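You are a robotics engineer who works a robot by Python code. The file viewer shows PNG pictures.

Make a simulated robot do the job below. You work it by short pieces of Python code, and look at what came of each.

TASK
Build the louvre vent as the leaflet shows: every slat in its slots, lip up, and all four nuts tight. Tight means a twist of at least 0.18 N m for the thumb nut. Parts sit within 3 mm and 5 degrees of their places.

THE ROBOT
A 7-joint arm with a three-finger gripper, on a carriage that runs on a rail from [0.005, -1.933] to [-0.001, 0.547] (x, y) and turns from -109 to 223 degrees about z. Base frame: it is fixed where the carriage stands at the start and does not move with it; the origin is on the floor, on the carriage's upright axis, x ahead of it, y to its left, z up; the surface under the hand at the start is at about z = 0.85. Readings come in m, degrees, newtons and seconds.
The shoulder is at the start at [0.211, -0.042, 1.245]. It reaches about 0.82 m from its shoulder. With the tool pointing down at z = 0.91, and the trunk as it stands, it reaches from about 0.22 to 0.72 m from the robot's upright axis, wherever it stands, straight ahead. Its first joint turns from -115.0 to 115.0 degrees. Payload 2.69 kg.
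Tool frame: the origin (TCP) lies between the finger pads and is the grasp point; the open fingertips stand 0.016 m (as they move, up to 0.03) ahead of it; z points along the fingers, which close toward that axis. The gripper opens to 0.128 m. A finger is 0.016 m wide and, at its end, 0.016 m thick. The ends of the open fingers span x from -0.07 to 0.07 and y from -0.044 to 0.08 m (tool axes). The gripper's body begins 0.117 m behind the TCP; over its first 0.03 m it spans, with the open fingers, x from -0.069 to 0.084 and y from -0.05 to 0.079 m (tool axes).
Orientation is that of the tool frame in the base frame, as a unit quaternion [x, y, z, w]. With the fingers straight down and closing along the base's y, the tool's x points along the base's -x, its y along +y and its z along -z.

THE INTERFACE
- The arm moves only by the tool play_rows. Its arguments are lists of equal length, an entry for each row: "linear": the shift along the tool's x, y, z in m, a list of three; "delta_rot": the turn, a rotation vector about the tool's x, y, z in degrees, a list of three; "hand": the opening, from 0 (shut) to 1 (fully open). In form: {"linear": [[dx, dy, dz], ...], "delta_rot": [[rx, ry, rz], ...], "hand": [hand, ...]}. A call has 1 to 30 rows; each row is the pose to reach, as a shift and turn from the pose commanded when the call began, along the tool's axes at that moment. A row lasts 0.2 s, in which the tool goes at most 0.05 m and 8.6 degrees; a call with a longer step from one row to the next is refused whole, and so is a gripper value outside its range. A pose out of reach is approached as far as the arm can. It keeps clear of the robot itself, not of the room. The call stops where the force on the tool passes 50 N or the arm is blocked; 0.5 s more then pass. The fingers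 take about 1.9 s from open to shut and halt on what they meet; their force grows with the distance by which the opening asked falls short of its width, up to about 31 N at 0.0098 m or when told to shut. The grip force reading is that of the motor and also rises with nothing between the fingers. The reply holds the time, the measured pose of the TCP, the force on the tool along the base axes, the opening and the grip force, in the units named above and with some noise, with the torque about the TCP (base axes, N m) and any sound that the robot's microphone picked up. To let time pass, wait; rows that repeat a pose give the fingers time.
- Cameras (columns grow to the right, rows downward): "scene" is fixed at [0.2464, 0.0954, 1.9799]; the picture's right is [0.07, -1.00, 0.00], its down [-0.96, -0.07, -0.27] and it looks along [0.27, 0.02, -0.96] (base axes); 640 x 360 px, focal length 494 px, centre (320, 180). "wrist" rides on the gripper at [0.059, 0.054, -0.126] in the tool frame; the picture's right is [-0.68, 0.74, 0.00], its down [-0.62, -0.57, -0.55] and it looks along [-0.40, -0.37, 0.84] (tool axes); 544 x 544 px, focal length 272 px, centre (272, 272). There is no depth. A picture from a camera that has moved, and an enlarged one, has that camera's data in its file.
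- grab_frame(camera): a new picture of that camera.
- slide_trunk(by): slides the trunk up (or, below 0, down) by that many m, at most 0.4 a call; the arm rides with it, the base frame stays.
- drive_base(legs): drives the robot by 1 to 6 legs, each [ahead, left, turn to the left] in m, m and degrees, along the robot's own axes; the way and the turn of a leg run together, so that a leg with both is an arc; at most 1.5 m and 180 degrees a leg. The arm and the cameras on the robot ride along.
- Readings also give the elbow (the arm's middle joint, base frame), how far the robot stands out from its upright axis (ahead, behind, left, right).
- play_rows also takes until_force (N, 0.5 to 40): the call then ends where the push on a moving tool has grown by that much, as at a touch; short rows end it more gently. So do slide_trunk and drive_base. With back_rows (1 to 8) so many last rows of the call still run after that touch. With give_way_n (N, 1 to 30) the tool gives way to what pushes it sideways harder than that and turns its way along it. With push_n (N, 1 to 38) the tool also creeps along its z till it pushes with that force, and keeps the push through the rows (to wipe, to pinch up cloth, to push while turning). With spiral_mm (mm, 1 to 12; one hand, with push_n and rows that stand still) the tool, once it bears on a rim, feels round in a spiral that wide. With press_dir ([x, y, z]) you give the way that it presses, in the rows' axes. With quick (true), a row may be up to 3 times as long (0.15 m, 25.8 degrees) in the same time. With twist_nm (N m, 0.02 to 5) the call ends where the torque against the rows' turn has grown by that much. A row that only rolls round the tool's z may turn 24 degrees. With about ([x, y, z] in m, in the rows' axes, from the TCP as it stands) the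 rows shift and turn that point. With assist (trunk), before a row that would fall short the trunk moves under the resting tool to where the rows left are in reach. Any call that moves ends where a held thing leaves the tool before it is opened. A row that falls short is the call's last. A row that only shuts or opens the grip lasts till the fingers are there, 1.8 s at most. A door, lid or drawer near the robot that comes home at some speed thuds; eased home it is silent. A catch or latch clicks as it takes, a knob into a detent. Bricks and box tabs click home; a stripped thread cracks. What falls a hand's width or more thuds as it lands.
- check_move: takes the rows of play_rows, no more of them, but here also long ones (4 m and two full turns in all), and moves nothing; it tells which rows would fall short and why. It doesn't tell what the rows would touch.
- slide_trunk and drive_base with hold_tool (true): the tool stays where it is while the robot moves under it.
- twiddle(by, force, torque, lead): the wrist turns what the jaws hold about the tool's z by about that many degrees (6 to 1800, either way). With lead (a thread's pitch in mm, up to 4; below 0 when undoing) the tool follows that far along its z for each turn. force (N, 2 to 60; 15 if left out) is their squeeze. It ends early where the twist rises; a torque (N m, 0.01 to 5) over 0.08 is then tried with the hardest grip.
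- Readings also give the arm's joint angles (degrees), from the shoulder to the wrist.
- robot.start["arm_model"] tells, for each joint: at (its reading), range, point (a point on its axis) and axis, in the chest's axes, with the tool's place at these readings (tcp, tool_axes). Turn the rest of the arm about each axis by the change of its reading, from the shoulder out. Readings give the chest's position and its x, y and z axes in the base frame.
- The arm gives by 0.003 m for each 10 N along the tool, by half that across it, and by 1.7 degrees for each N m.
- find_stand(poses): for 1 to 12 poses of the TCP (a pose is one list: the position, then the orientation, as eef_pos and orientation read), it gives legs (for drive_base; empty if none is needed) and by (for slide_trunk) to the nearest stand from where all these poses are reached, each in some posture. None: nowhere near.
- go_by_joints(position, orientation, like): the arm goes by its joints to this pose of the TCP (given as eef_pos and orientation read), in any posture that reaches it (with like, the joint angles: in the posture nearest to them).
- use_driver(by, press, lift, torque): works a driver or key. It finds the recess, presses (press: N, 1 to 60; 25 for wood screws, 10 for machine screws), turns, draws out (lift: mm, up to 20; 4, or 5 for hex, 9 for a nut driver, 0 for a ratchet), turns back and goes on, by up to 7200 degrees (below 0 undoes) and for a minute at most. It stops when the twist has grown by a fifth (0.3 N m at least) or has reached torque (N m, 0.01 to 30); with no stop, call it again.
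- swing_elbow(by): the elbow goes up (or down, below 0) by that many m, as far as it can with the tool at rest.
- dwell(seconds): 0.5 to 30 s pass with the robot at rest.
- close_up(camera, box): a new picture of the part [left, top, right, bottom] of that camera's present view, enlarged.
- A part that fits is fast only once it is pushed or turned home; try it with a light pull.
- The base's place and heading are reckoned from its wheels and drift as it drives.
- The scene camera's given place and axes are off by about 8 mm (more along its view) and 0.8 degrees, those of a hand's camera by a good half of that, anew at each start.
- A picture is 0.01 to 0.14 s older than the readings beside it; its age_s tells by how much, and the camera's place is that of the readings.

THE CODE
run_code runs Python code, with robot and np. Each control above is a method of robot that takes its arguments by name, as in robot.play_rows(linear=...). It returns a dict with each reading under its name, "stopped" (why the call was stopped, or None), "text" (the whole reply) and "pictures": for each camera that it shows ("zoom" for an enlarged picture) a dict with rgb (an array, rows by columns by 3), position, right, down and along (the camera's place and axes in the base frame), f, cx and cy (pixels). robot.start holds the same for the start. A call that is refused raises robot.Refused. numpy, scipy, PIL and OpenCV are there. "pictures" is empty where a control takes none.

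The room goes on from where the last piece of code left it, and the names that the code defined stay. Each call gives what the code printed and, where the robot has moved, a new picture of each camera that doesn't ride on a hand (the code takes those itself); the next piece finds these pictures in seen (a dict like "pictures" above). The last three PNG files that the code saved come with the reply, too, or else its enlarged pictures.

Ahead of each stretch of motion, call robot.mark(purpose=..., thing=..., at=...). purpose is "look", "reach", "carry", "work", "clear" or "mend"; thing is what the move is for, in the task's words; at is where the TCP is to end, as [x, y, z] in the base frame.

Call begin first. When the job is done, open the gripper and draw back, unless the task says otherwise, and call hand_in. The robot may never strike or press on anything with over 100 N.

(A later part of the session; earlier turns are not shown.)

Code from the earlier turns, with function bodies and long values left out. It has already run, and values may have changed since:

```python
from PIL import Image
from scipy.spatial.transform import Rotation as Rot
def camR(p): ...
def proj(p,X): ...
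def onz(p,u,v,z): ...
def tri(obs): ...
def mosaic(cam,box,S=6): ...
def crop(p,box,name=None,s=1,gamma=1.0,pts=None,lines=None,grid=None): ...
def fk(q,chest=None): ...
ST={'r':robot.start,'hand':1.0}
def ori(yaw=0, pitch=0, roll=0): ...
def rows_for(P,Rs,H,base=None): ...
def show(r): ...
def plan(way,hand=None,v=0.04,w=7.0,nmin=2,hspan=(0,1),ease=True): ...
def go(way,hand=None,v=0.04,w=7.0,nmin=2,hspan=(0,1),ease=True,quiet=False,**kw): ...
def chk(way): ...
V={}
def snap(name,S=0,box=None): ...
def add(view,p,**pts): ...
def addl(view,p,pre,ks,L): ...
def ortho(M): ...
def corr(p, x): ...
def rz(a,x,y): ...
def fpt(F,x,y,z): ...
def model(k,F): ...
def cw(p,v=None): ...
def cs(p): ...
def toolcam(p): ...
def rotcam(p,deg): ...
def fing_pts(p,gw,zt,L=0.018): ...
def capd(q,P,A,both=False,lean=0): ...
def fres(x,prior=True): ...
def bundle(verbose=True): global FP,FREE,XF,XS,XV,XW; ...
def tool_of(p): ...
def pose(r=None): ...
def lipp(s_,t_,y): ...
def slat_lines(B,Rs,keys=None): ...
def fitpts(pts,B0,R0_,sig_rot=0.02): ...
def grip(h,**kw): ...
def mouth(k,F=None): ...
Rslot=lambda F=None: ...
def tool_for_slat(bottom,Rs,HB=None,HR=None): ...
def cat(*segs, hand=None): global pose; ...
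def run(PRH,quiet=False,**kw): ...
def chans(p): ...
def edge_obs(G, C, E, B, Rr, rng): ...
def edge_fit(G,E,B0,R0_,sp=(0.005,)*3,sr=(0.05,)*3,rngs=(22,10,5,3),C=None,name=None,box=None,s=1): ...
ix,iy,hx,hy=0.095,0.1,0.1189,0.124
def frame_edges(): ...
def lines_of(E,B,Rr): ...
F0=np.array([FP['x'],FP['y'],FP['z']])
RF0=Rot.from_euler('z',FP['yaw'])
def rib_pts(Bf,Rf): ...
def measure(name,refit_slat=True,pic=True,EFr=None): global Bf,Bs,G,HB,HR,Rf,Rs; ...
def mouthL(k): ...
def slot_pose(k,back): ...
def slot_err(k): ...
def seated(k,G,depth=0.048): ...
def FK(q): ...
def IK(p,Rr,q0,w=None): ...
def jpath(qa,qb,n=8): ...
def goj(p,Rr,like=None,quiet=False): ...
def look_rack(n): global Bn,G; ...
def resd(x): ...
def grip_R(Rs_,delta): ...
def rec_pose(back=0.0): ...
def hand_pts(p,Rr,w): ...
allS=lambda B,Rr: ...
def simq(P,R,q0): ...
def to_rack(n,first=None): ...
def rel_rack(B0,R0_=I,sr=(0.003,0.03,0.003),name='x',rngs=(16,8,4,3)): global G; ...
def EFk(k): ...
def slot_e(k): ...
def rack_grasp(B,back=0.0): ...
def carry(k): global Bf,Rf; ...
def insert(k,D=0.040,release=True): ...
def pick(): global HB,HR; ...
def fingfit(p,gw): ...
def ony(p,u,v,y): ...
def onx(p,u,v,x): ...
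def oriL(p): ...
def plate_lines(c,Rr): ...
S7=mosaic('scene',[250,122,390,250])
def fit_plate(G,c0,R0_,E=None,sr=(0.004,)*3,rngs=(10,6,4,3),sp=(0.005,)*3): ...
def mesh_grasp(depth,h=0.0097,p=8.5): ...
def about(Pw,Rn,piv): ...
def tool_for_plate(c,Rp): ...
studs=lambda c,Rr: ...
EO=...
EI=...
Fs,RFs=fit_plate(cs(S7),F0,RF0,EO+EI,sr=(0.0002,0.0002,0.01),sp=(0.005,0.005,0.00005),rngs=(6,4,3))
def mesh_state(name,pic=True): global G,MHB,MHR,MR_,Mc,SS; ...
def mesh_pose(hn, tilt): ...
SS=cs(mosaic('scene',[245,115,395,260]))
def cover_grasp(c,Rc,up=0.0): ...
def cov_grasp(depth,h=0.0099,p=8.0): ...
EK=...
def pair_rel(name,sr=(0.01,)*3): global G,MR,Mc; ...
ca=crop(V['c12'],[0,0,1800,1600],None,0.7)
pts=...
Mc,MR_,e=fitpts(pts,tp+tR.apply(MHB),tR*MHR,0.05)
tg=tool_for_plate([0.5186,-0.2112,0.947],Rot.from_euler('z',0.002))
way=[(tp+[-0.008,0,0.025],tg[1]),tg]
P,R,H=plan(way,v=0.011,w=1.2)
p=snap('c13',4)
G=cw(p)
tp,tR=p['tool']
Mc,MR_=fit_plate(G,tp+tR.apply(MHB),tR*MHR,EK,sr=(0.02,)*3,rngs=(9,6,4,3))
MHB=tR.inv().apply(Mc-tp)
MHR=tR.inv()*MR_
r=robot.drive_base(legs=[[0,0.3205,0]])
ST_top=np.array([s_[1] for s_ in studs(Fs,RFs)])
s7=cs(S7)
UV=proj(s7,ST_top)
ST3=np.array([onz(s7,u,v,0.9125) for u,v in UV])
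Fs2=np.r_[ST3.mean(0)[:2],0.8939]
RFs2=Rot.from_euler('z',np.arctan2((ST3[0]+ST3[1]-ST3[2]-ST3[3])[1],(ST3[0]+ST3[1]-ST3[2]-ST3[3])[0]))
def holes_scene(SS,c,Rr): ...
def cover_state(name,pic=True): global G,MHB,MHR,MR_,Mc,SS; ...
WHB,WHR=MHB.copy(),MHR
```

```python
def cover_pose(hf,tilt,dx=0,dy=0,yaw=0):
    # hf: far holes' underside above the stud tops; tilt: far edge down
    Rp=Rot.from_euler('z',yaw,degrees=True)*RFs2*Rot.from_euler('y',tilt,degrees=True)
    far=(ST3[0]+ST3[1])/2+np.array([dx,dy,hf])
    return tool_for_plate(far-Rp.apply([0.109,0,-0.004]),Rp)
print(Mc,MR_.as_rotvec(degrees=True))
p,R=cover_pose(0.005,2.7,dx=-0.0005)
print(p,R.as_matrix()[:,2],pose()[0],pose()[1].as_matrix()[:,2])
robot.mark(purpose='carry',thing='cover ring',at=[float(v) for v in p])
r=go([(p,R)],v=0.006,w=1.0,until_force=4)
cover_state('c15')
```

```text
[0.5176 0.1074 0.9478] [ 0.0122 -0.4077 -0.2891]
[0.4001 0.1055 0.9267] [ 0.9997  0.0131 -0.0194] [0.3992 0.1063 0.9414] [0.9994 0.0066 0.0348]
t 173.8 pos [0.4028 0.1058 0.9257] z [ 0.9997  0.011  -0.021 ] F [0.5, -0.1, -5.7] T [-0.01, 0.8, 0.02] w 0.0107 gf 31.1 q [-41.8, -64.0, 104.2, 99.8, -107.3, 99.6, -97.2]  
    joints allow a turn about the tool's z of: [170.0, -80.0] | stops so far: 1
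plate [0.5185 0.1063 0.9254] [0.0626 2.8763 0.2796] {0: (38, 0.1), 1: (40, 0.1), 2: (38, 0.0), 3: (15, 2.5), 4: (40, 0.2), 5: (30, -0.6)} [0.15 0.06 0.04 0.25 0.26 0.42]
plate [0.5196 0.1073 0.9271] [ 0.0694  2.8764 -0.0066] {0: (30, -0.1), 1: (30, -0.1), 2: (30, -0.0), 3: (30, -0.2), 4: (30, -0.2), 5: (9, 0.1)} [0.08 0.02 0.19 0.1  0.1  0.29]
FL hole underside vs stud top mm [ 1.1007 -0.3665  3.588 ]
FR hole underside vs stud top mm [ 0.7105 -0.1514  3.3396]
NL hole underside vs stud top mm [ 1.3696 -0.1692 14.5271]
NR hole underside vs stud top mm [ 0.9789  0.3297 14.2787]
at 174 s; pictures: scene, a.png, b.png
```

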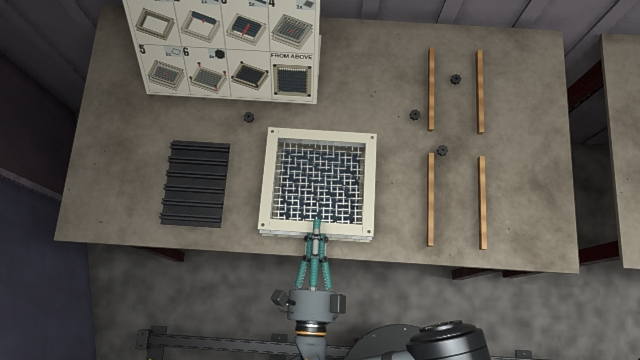

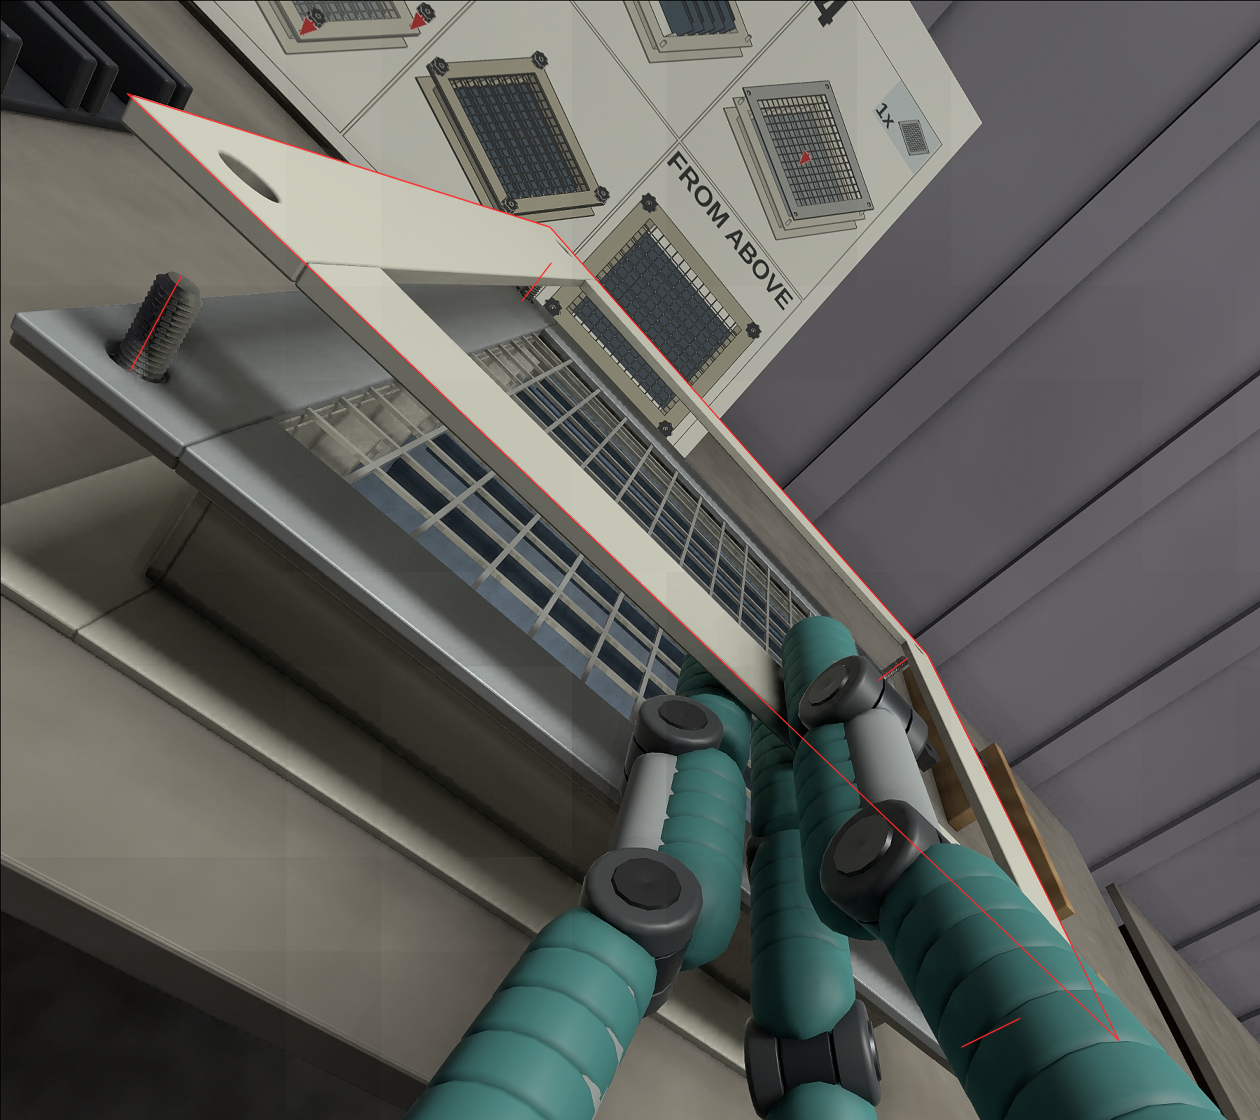

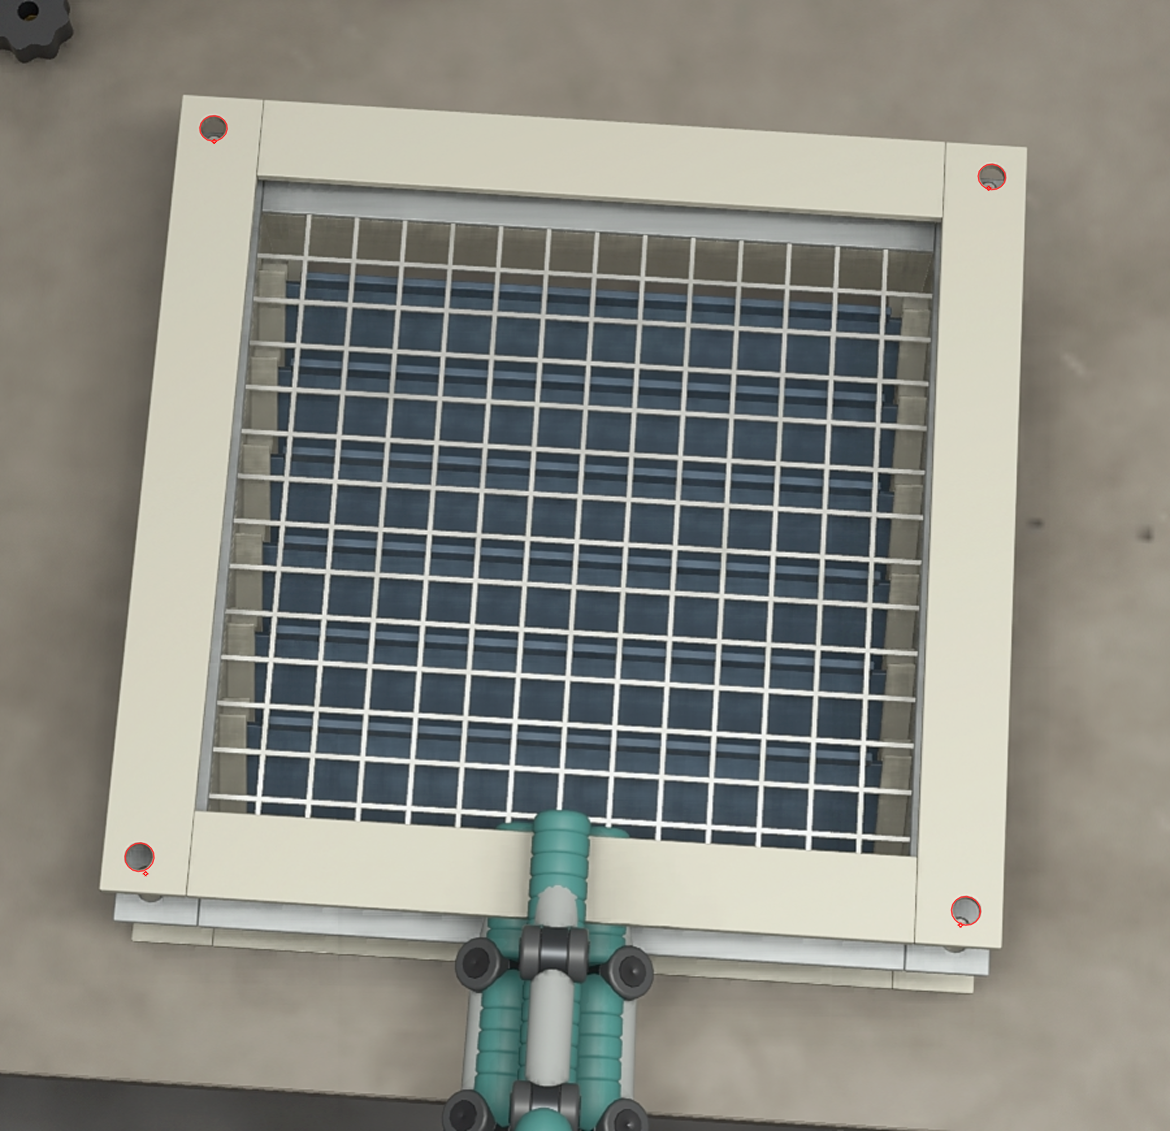

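```python
ims=[]
circ=lambda c,r,R=Rot.identity(): c+R.apply(np.array([[r*np.cos(t),r*np.sin(t),0] for t in np.linspace(0,2*np.pi,33)]))
for S_,(a_,b_) in zip(ST3,((1,1),(1,-1),(-1,1),(-1,-1))):
    u,v=proj(SS,S_)[0]
    q=crop(SS,[u-25,v-30,u+25,v+20],'t.png',8,0.8,lines=[circ(S_,0.003),circ(Mc+MR_.apply([a_*0.109,b_*0.114,0]),0.0042,MR_)])
    ims.append(np.array(Image.open('t.png'))[:392,:392])
Image.fromarray(np.vstack([np.hstack(ims[:2]),np.hstack(ims[2:])])).save('a.png')
```

```text
at 174 s; pictures: t.png, a.png
```

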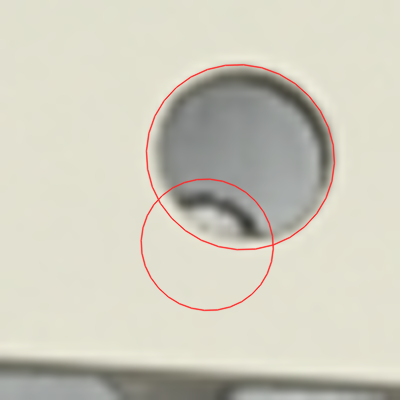

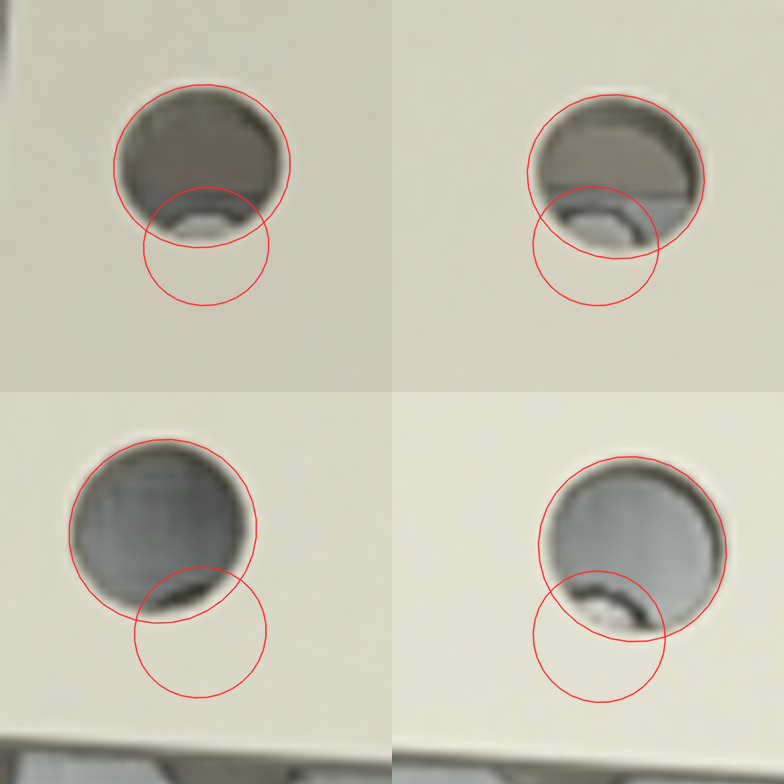

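```python
def rel(ds,hands=None,rots=None,**kw):
    # ds: base-frame shifts from the present commanded pose, one per row; rots: base-frame rotation vectors (deg)
    R0=pose()[1]; n=len(ds)
    H=[ST['hand']]*n if hands is None else [float(h) for h in hands]
    rr=[[0,0,0]]*n if rots is None else [[float(v) for v in R0.inv().apply(np.array(a,float))] for a in rots]
    r=robot.play_rows(linear=[[float(v) for v in R0.inv().apply(np.array(d,float))] for d in ds],delta_rot=rr,hand=H,**kw)
    ST['r']=r; ST['hand']=H[-1]; show(r); return r
ds=[[-0.0009,0.0001,-0.001]]+[[-0.0009,0.0001,-0.001-0.0015*i] for i in range(1,6)]
r=rel(ds,until_force=2.5)
cover_state('c16')
```

```text
t 175.4 pos [0.4013 0.1064 0.9175] z [ 0.9998  0.011  -0.019 ] F [0.6, 0.8, -6.6] T [-0.04, 0.77, 0.01] w 0.0107 gf 30.8 q [-42.5, -63.5, 106.2, 97.2, -107.2, 99.9, -97.9]  
    joints allow a turn about the tool's z of: [170.0, -80.0] | stops so far: 1
plate [0.5181 0.1064 0.9173] [0.0807 2.5602 0.2282] {0: (40, 0.1), 1: (40, 0.1), 2: (38, 0.0), 3: (21, 2.6), 4: (39, 0.2), 5: (30, -0.5)} [0.18 0.06 0.04 0.27 0.26 0.42]
plate [0.5182 0.1071 0.9183] [ 0.0856  2.5606 -0.0216] {0: (30, -0.1), 1: (30, -0.1), 2: (30, -0.0), 3: (30, -0.1), 4: (30, -0.2), 5: (28, -0.0)} [0.08 0.02 0.2  0.1  0.1  0.3 ]
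FL hole underside vs stud top mm [-0.3899 -0.637  -3.9418]
FR hole underside vs stud top mm [-0.8404 -0.4219 -4.261 ]
NL hole underside vs stud top mm [-0.178  -0.3839  5.796 ]
NR hole underside vs stud top mm [-0.629   0.1151  5.4768]
at 175 s; pictures: scene, a.png, b.png
```

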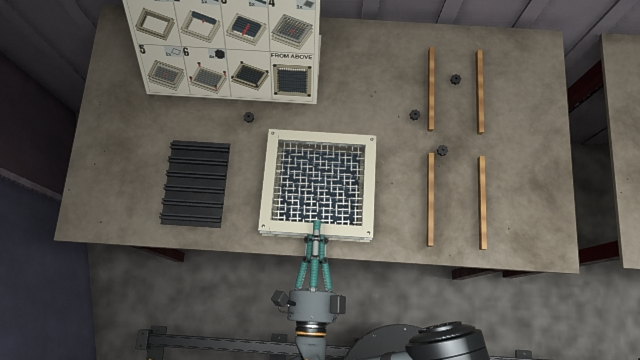

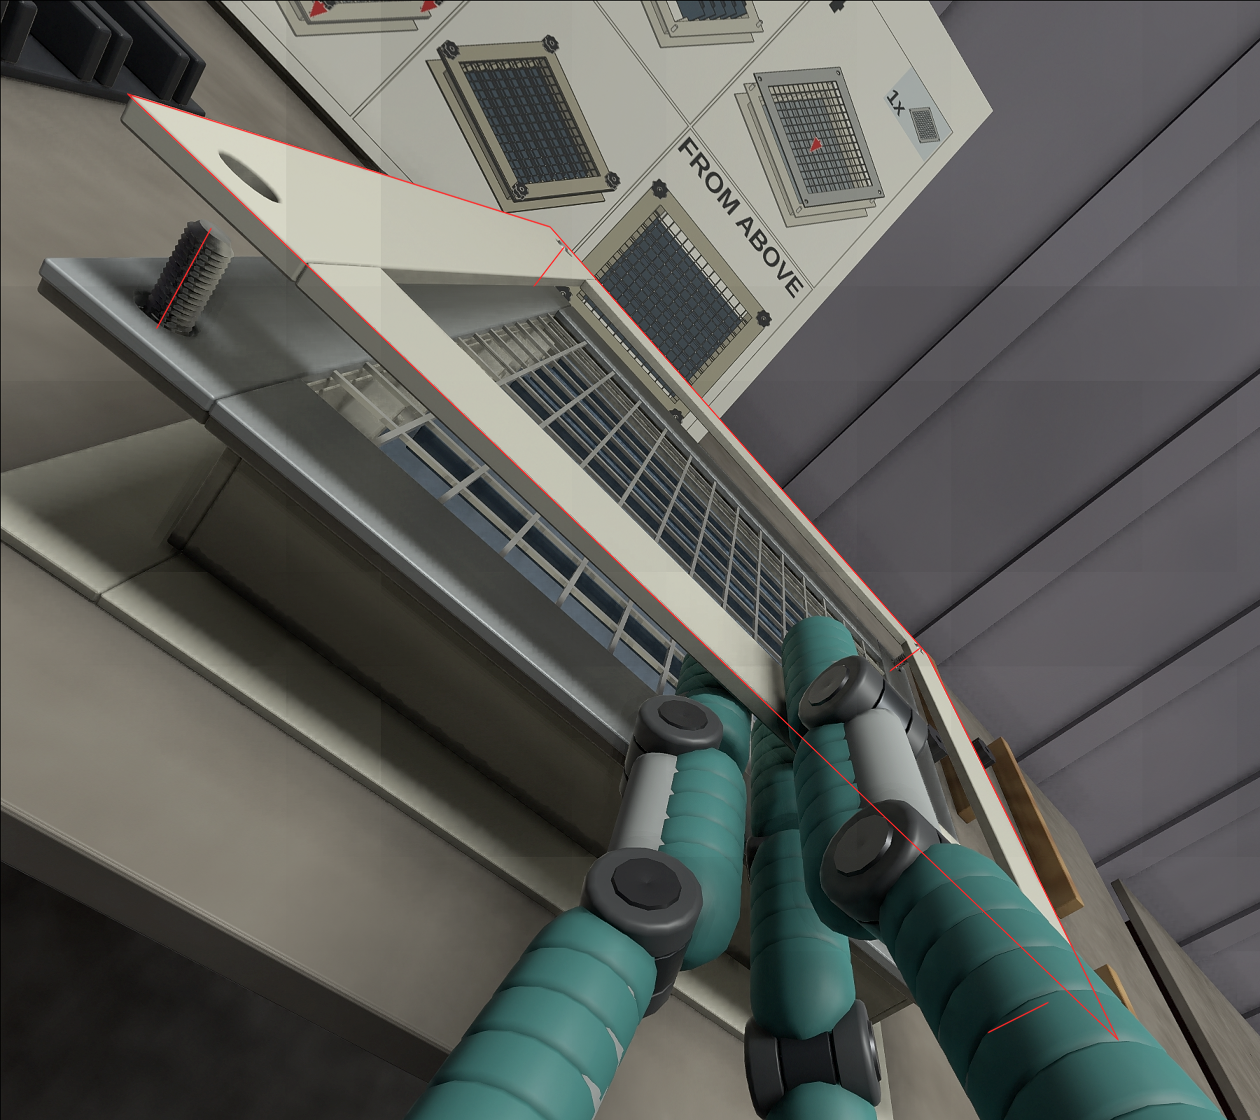

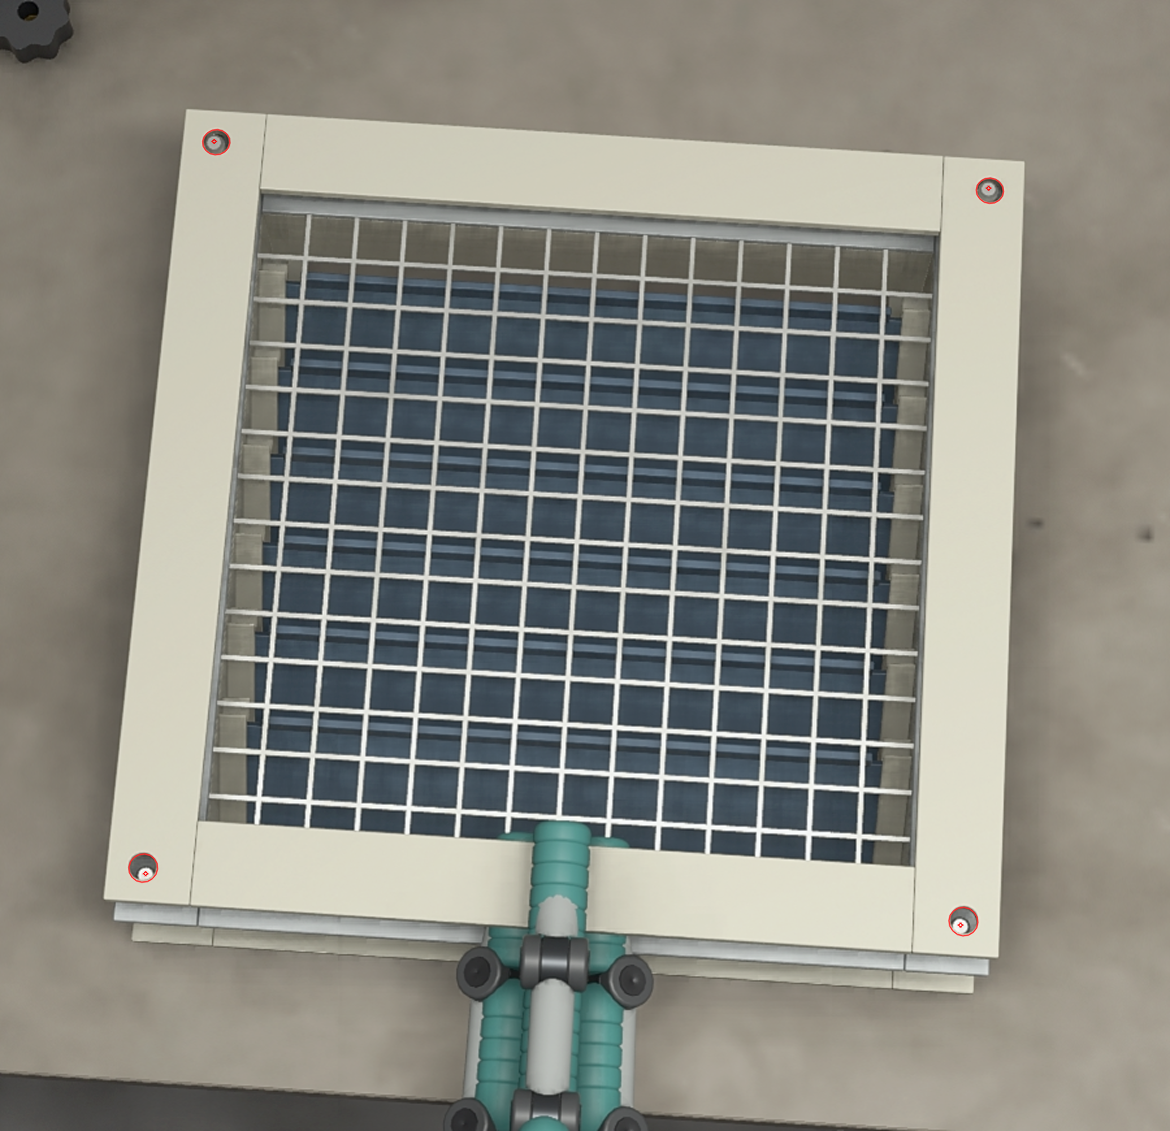

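```python
n=7
ds=[[0.0003,0.0003,-0.006*i/n] for i in range(1,n+1)]
rots=[[0,1.4*i/n,0] for i in range(1,n+1)]
r=rel(ds,rots=rots,until_force=2.5)
cover_state('c17')
```

```text
t 177.5 pos [0.4025 0.1062 0.9137] z [ 0.9993  0.009  -0.037 ] F [1.6, 0.5, -1.5] T [-0.02, 0.63, -0.02] w 0.0107 gf 30.4 q [-42.3, -63.5, 105.9, 97.4, -107.2, 98.7, -97.6] STOP: stopped in row 7: the force on the tool changed by as much as was asked; the commanded pose now lies on the row's line, as far along as the tool got
    joints allow a turn about the tool's z of: [170.0, -80.0] | stops so far: 1 | stopped in row 7: the force on the tool changed by as much as was asked; the commanded pose now lies on the row's line, as far along as the tool got
plate [0.5184 0.1072 0.9104] [0.0562 3.6452 0.2768] {0: (40, -0.0), 1: (40, 0.0), 2: (38, 0.1), 3: (11, 2.2), 4: (38, 0.2), 5: (30, -0.2)} [0.18 0.06 0.04 0.29 0.26 0.47]
plate [0.5186 0.1074 0.9124] [ 0.0646  3.6455 -0.0282] {0: (30, -0.1), 1: (30, 0.0), 2: (30, -0.0), 3: (30, -0.1), 4: (30, 0.0), 5: (30, -0.0)} [0.08 0.02 0.2  0.11 0.1  0.3 ]
FL hole underside vs stud top mm [  0.0817  -0.2804 -12.922 ]
FR hole underside vs stud top mm [ -0.3953  -0.0654 -13.142 ]
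NL hole underside vs stud top mm [ 0.517  -0.0018  0.9379]
NR hole underside vs stud top mm [0.0396 0.4971 0.7179]
at 177 s; pictures: scene, a.png, b.png
```

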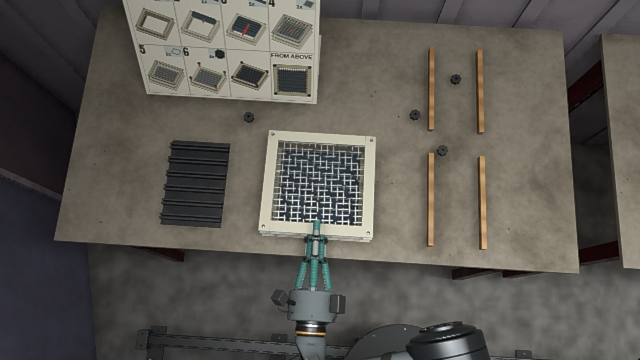

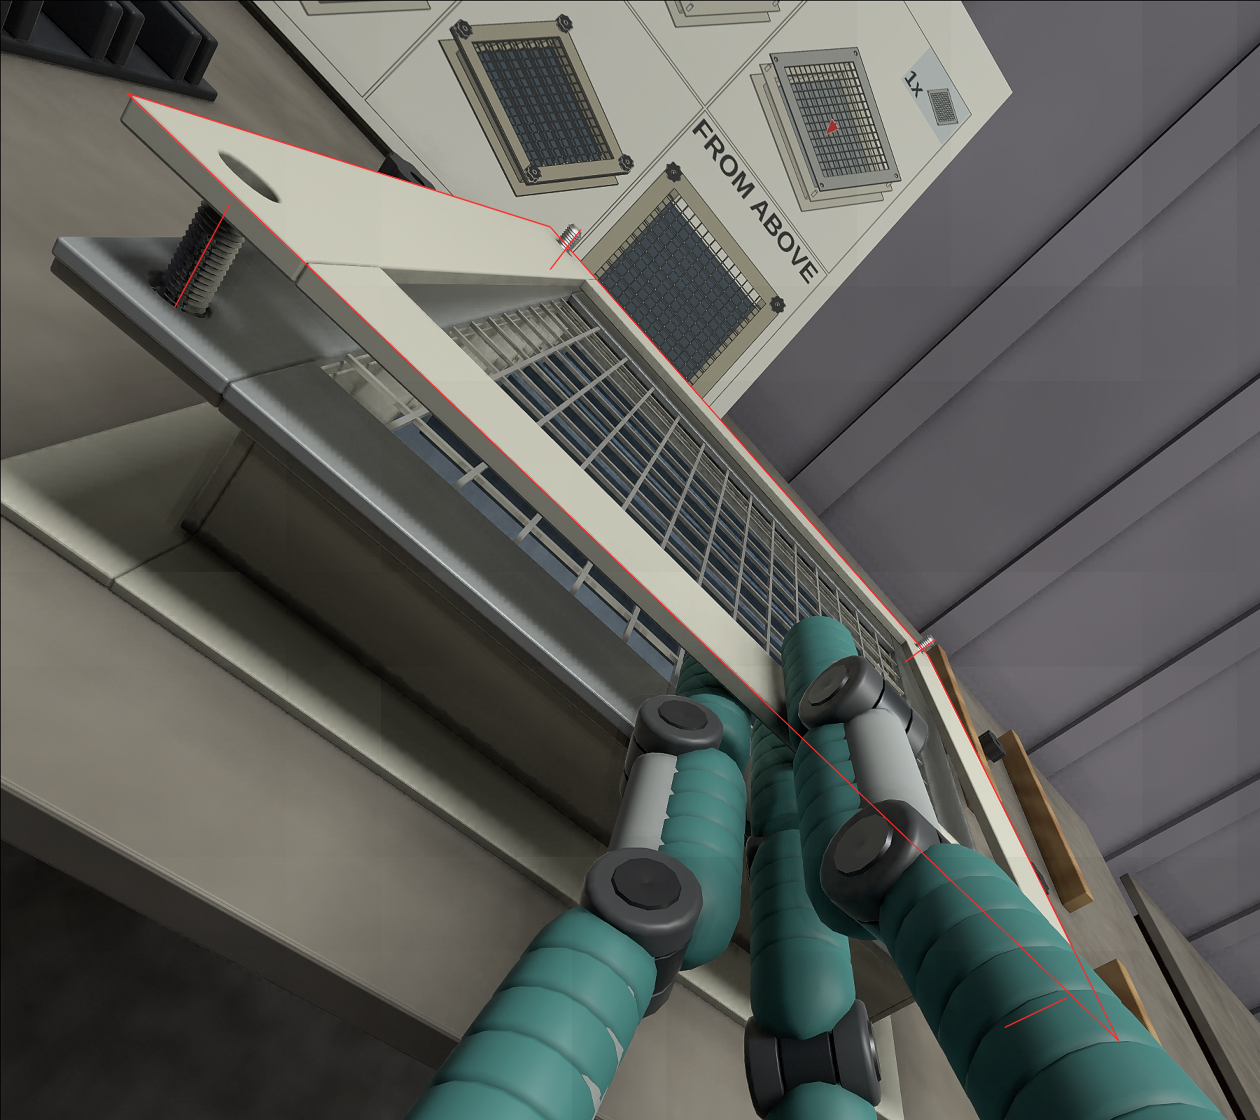

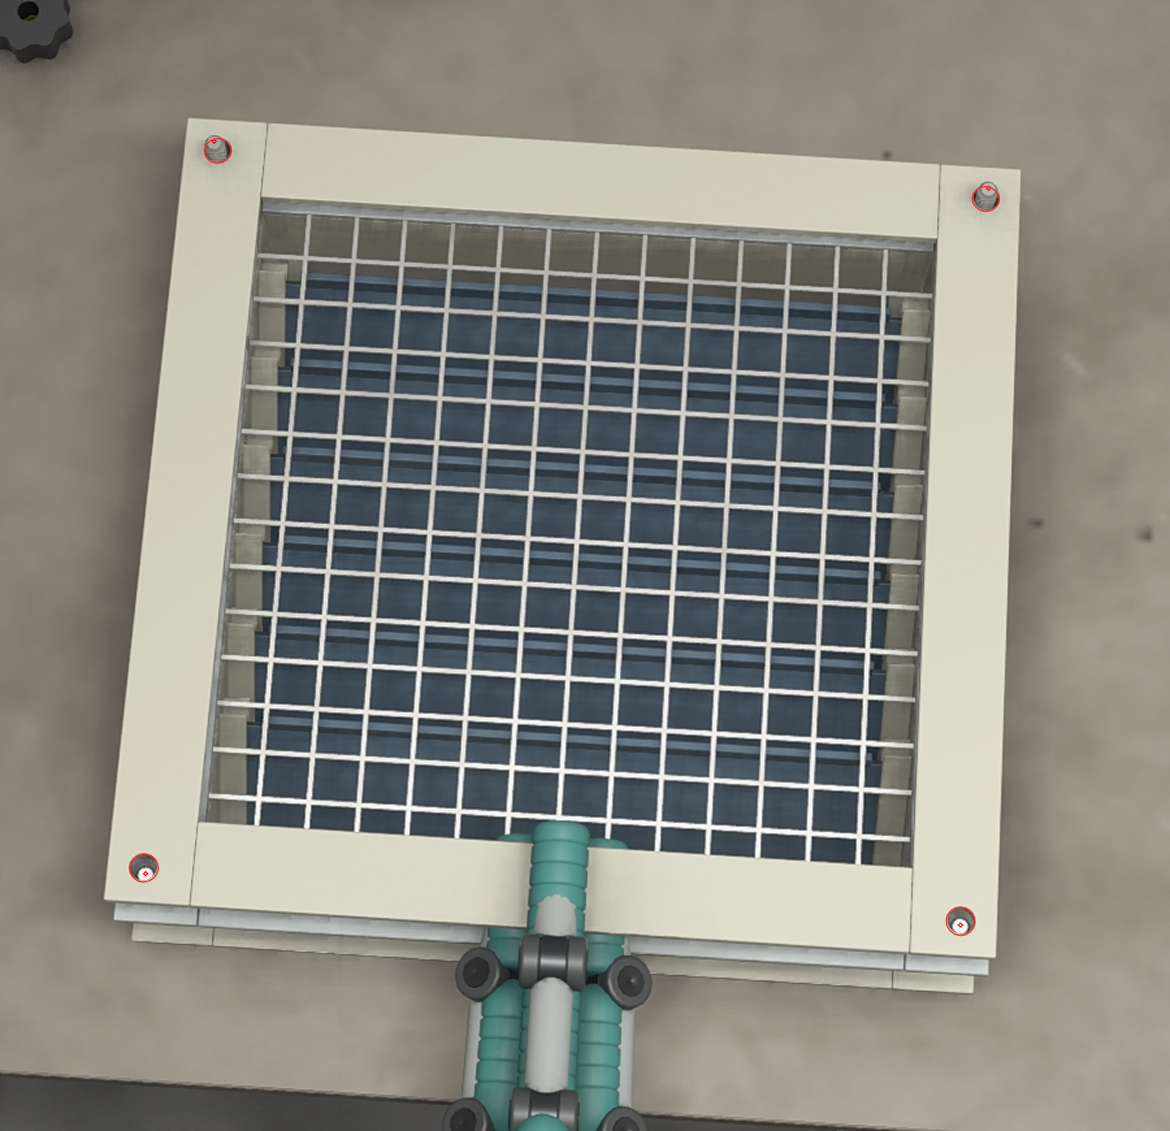

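```python
robot.mark(purpose='clear',thing='cover ring',at=[0.357,0.106,0.912])
r=rel([[0,0,0.0004],[0,0,0.0008],[0,0,0.0012],[0,0,0.0012],[0,0,0.0012]],hands=[0.08,0.1,0.125,0.125,0.125])
WHB0=WHB
p=snap('c18',4); G=cw(p); crop(G,[0,0,1800,1600],'a.png',0.7,0.8)
SS=cs(mosaic('scene',[245,115,395,260])); crop(SS,[0,0,900,870],'b.png',1.3,0.8,pts=ST3)
```

```text
t 179.8 pos [0.4005 0.1059 0.9147] z [ 0.9992  0.0101 -0.038 ] F [-1.9, 0.4, 1.8] T [0.0, -0.02, 0.01] w 0.0156 gf 0.0 q [-42.2, -63.7, 105.6, 98.0, -107.2, 98.5, -97.1]  
    mean force: [-0.4, -0.18, -0.44] | joints allow a turn about the tool's z of: [170.0, -80.0] | stops so far: 1
at 180 s; pictures: scene, a.png, b.png
```

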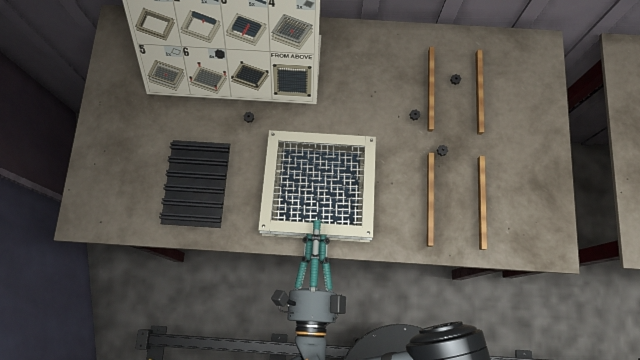

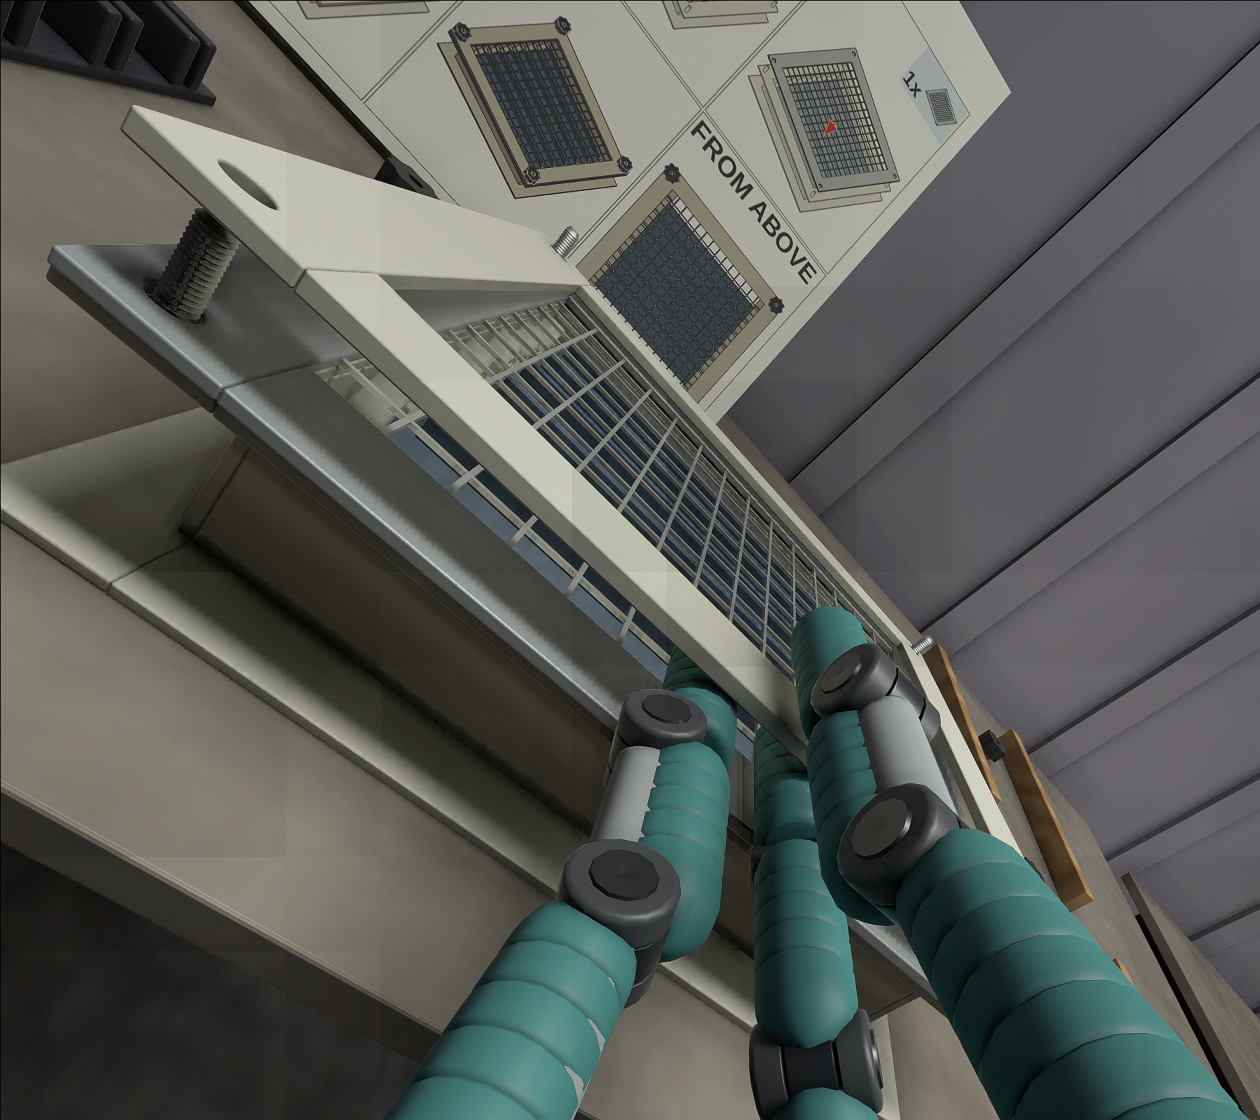

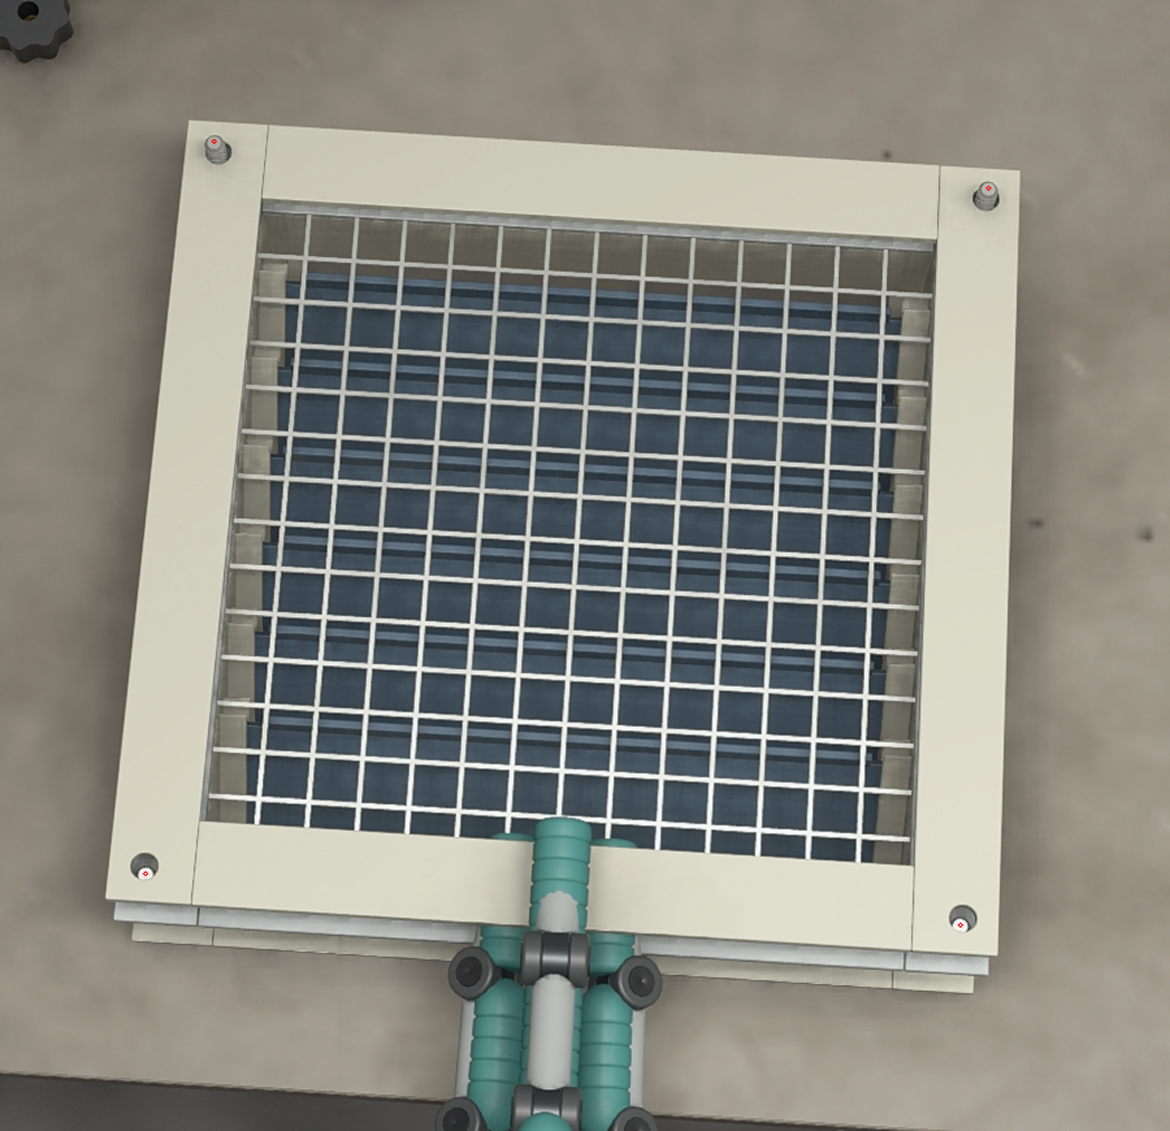

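```python
xs=[2,5,9,13,17,21,24,26.5,28.5,30,31.5,33,34.5,36,38,41,45,50]
zs=[0.5,0.7,0.7,0.7,0.7,0.7,0.6,0.4,0.2,0,-0.5,-1.2,-2,-3,-3.5,-3.5,-3,-2]
r=rel([[-x/1000,0,z/1000] for x,z in zip(xs,zs)],until_force=9)
p=snap('c19',4); G=cw(p); crop(G,[0,0,1800,1600],'a.png',0.7,0.8)
SS=cs(mosaic('scene',[245,115,395,260])); crop(SS,[0,0,900,870],'b.png',1.3,0.8,pts=ST3)
```

```text
t 183.9 pos [0.3512 0.1054 0.9124] z [ 0.9991  0.012  -0.04  ] F [-0.4, -0.8, 0.0] T [0.04, 0.03, 0.03] w 0.0156 gf 0.1 q [-50.0, -66.4, 106.1, 97.8, -95.0, 92.9, -95.7]  
    joints allow a turn about the tool's z of: [170.0, -80.0] | stops so far: 1
at 184 s; pictures: scene, a.png, b.png
```

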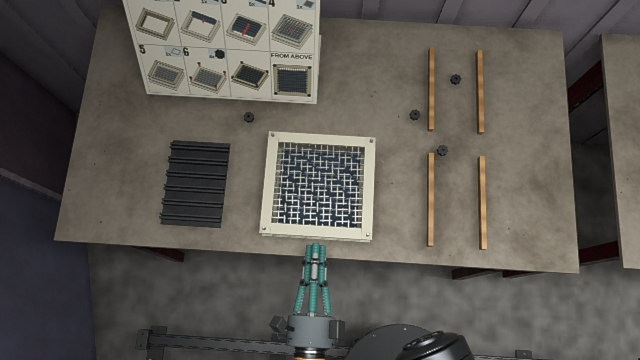

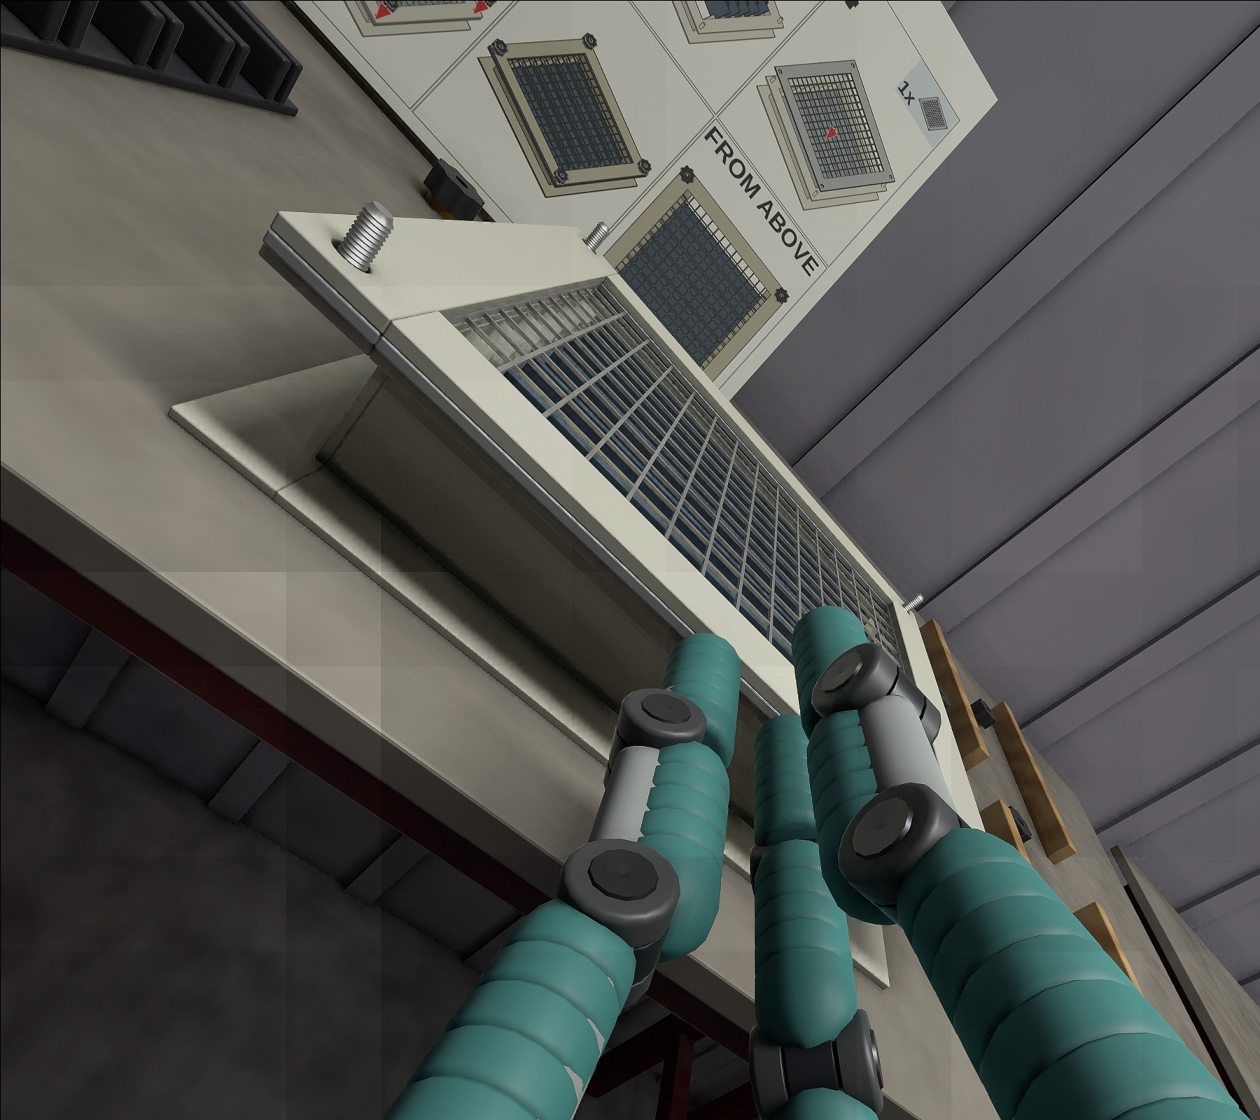

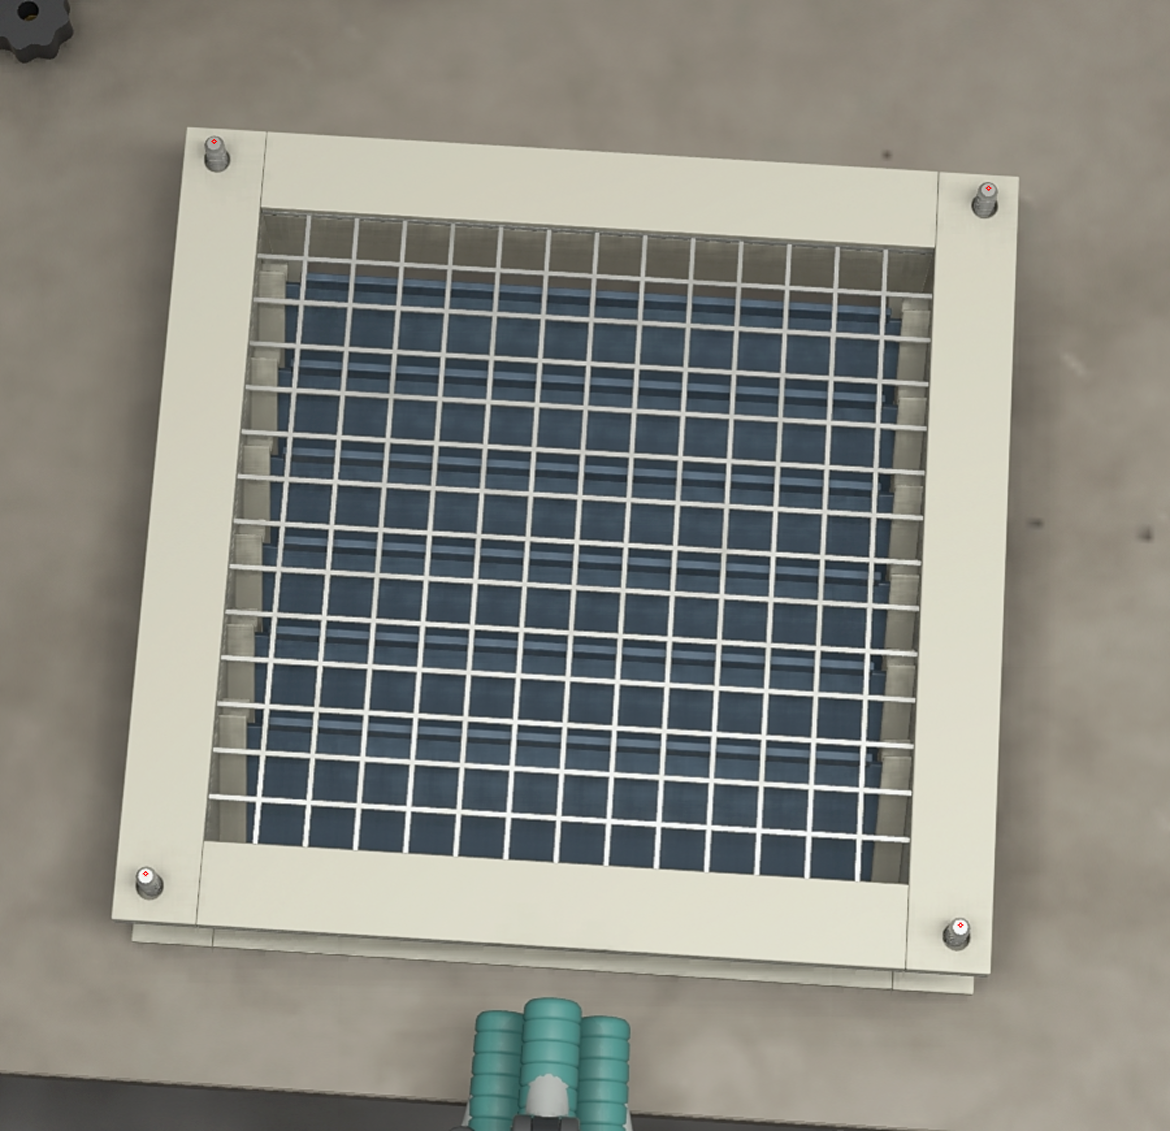

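```python
NUT0=np.array([[0.8166,-0.2132,0.866],[0.715,-0.108,0.866],[0.63,-0.178,0.866],[0.6835,0.2882,0.866]])
S0=cs(robot.grab_frame(camera='scene')['pictures']['scene'])
NS=[];ims=[]
for N in NUT0:
    u,v=proj(S0,N)[0]; print(u,v)
    z=robot.close_up(camera='scene',box=[int(u)-40,int(v)-22,int(u)+40,int(v)+23])['pictures']['zoom']; z=cs(z); NS.append(z)
    u,v=proj(z,N)[0]; print(z['rgb'].shape,z['f'])
    crop(z,[u-80,v-80,u+80,v+80],'t.png',3.5,0.6,lines=[circ(N,0.014)]); ims.append(np.array(Image.open('t.png'))[:550,:550])
Image.fromarray(np.vstack([np.hstack(ims[:2]),np.hstack(ims[2:])])).save('a.png')
z=robot.close_up(camera='scene',box=[180,40,285,100])['pictures']['zoom']; crop(z,[0,0,2000,2000],'b.png',2,0.9)
crop(G,[500,100,900,450],'t.png',3,0.6)
```

```text
456.2517127636587 78.54111502219078
(360, 640, 3) 3956.4
412.98389792378634 114.21700914959236
(360, 640, 3) 3956.4
441.83278253933804 149.31143830129423
(360, 640, 3) 3956.4
248.8724771568434 116.33900938806411
(360, 640, 3) 3956.4
at 184 s; pictures: a.png, b.png, t.png
```

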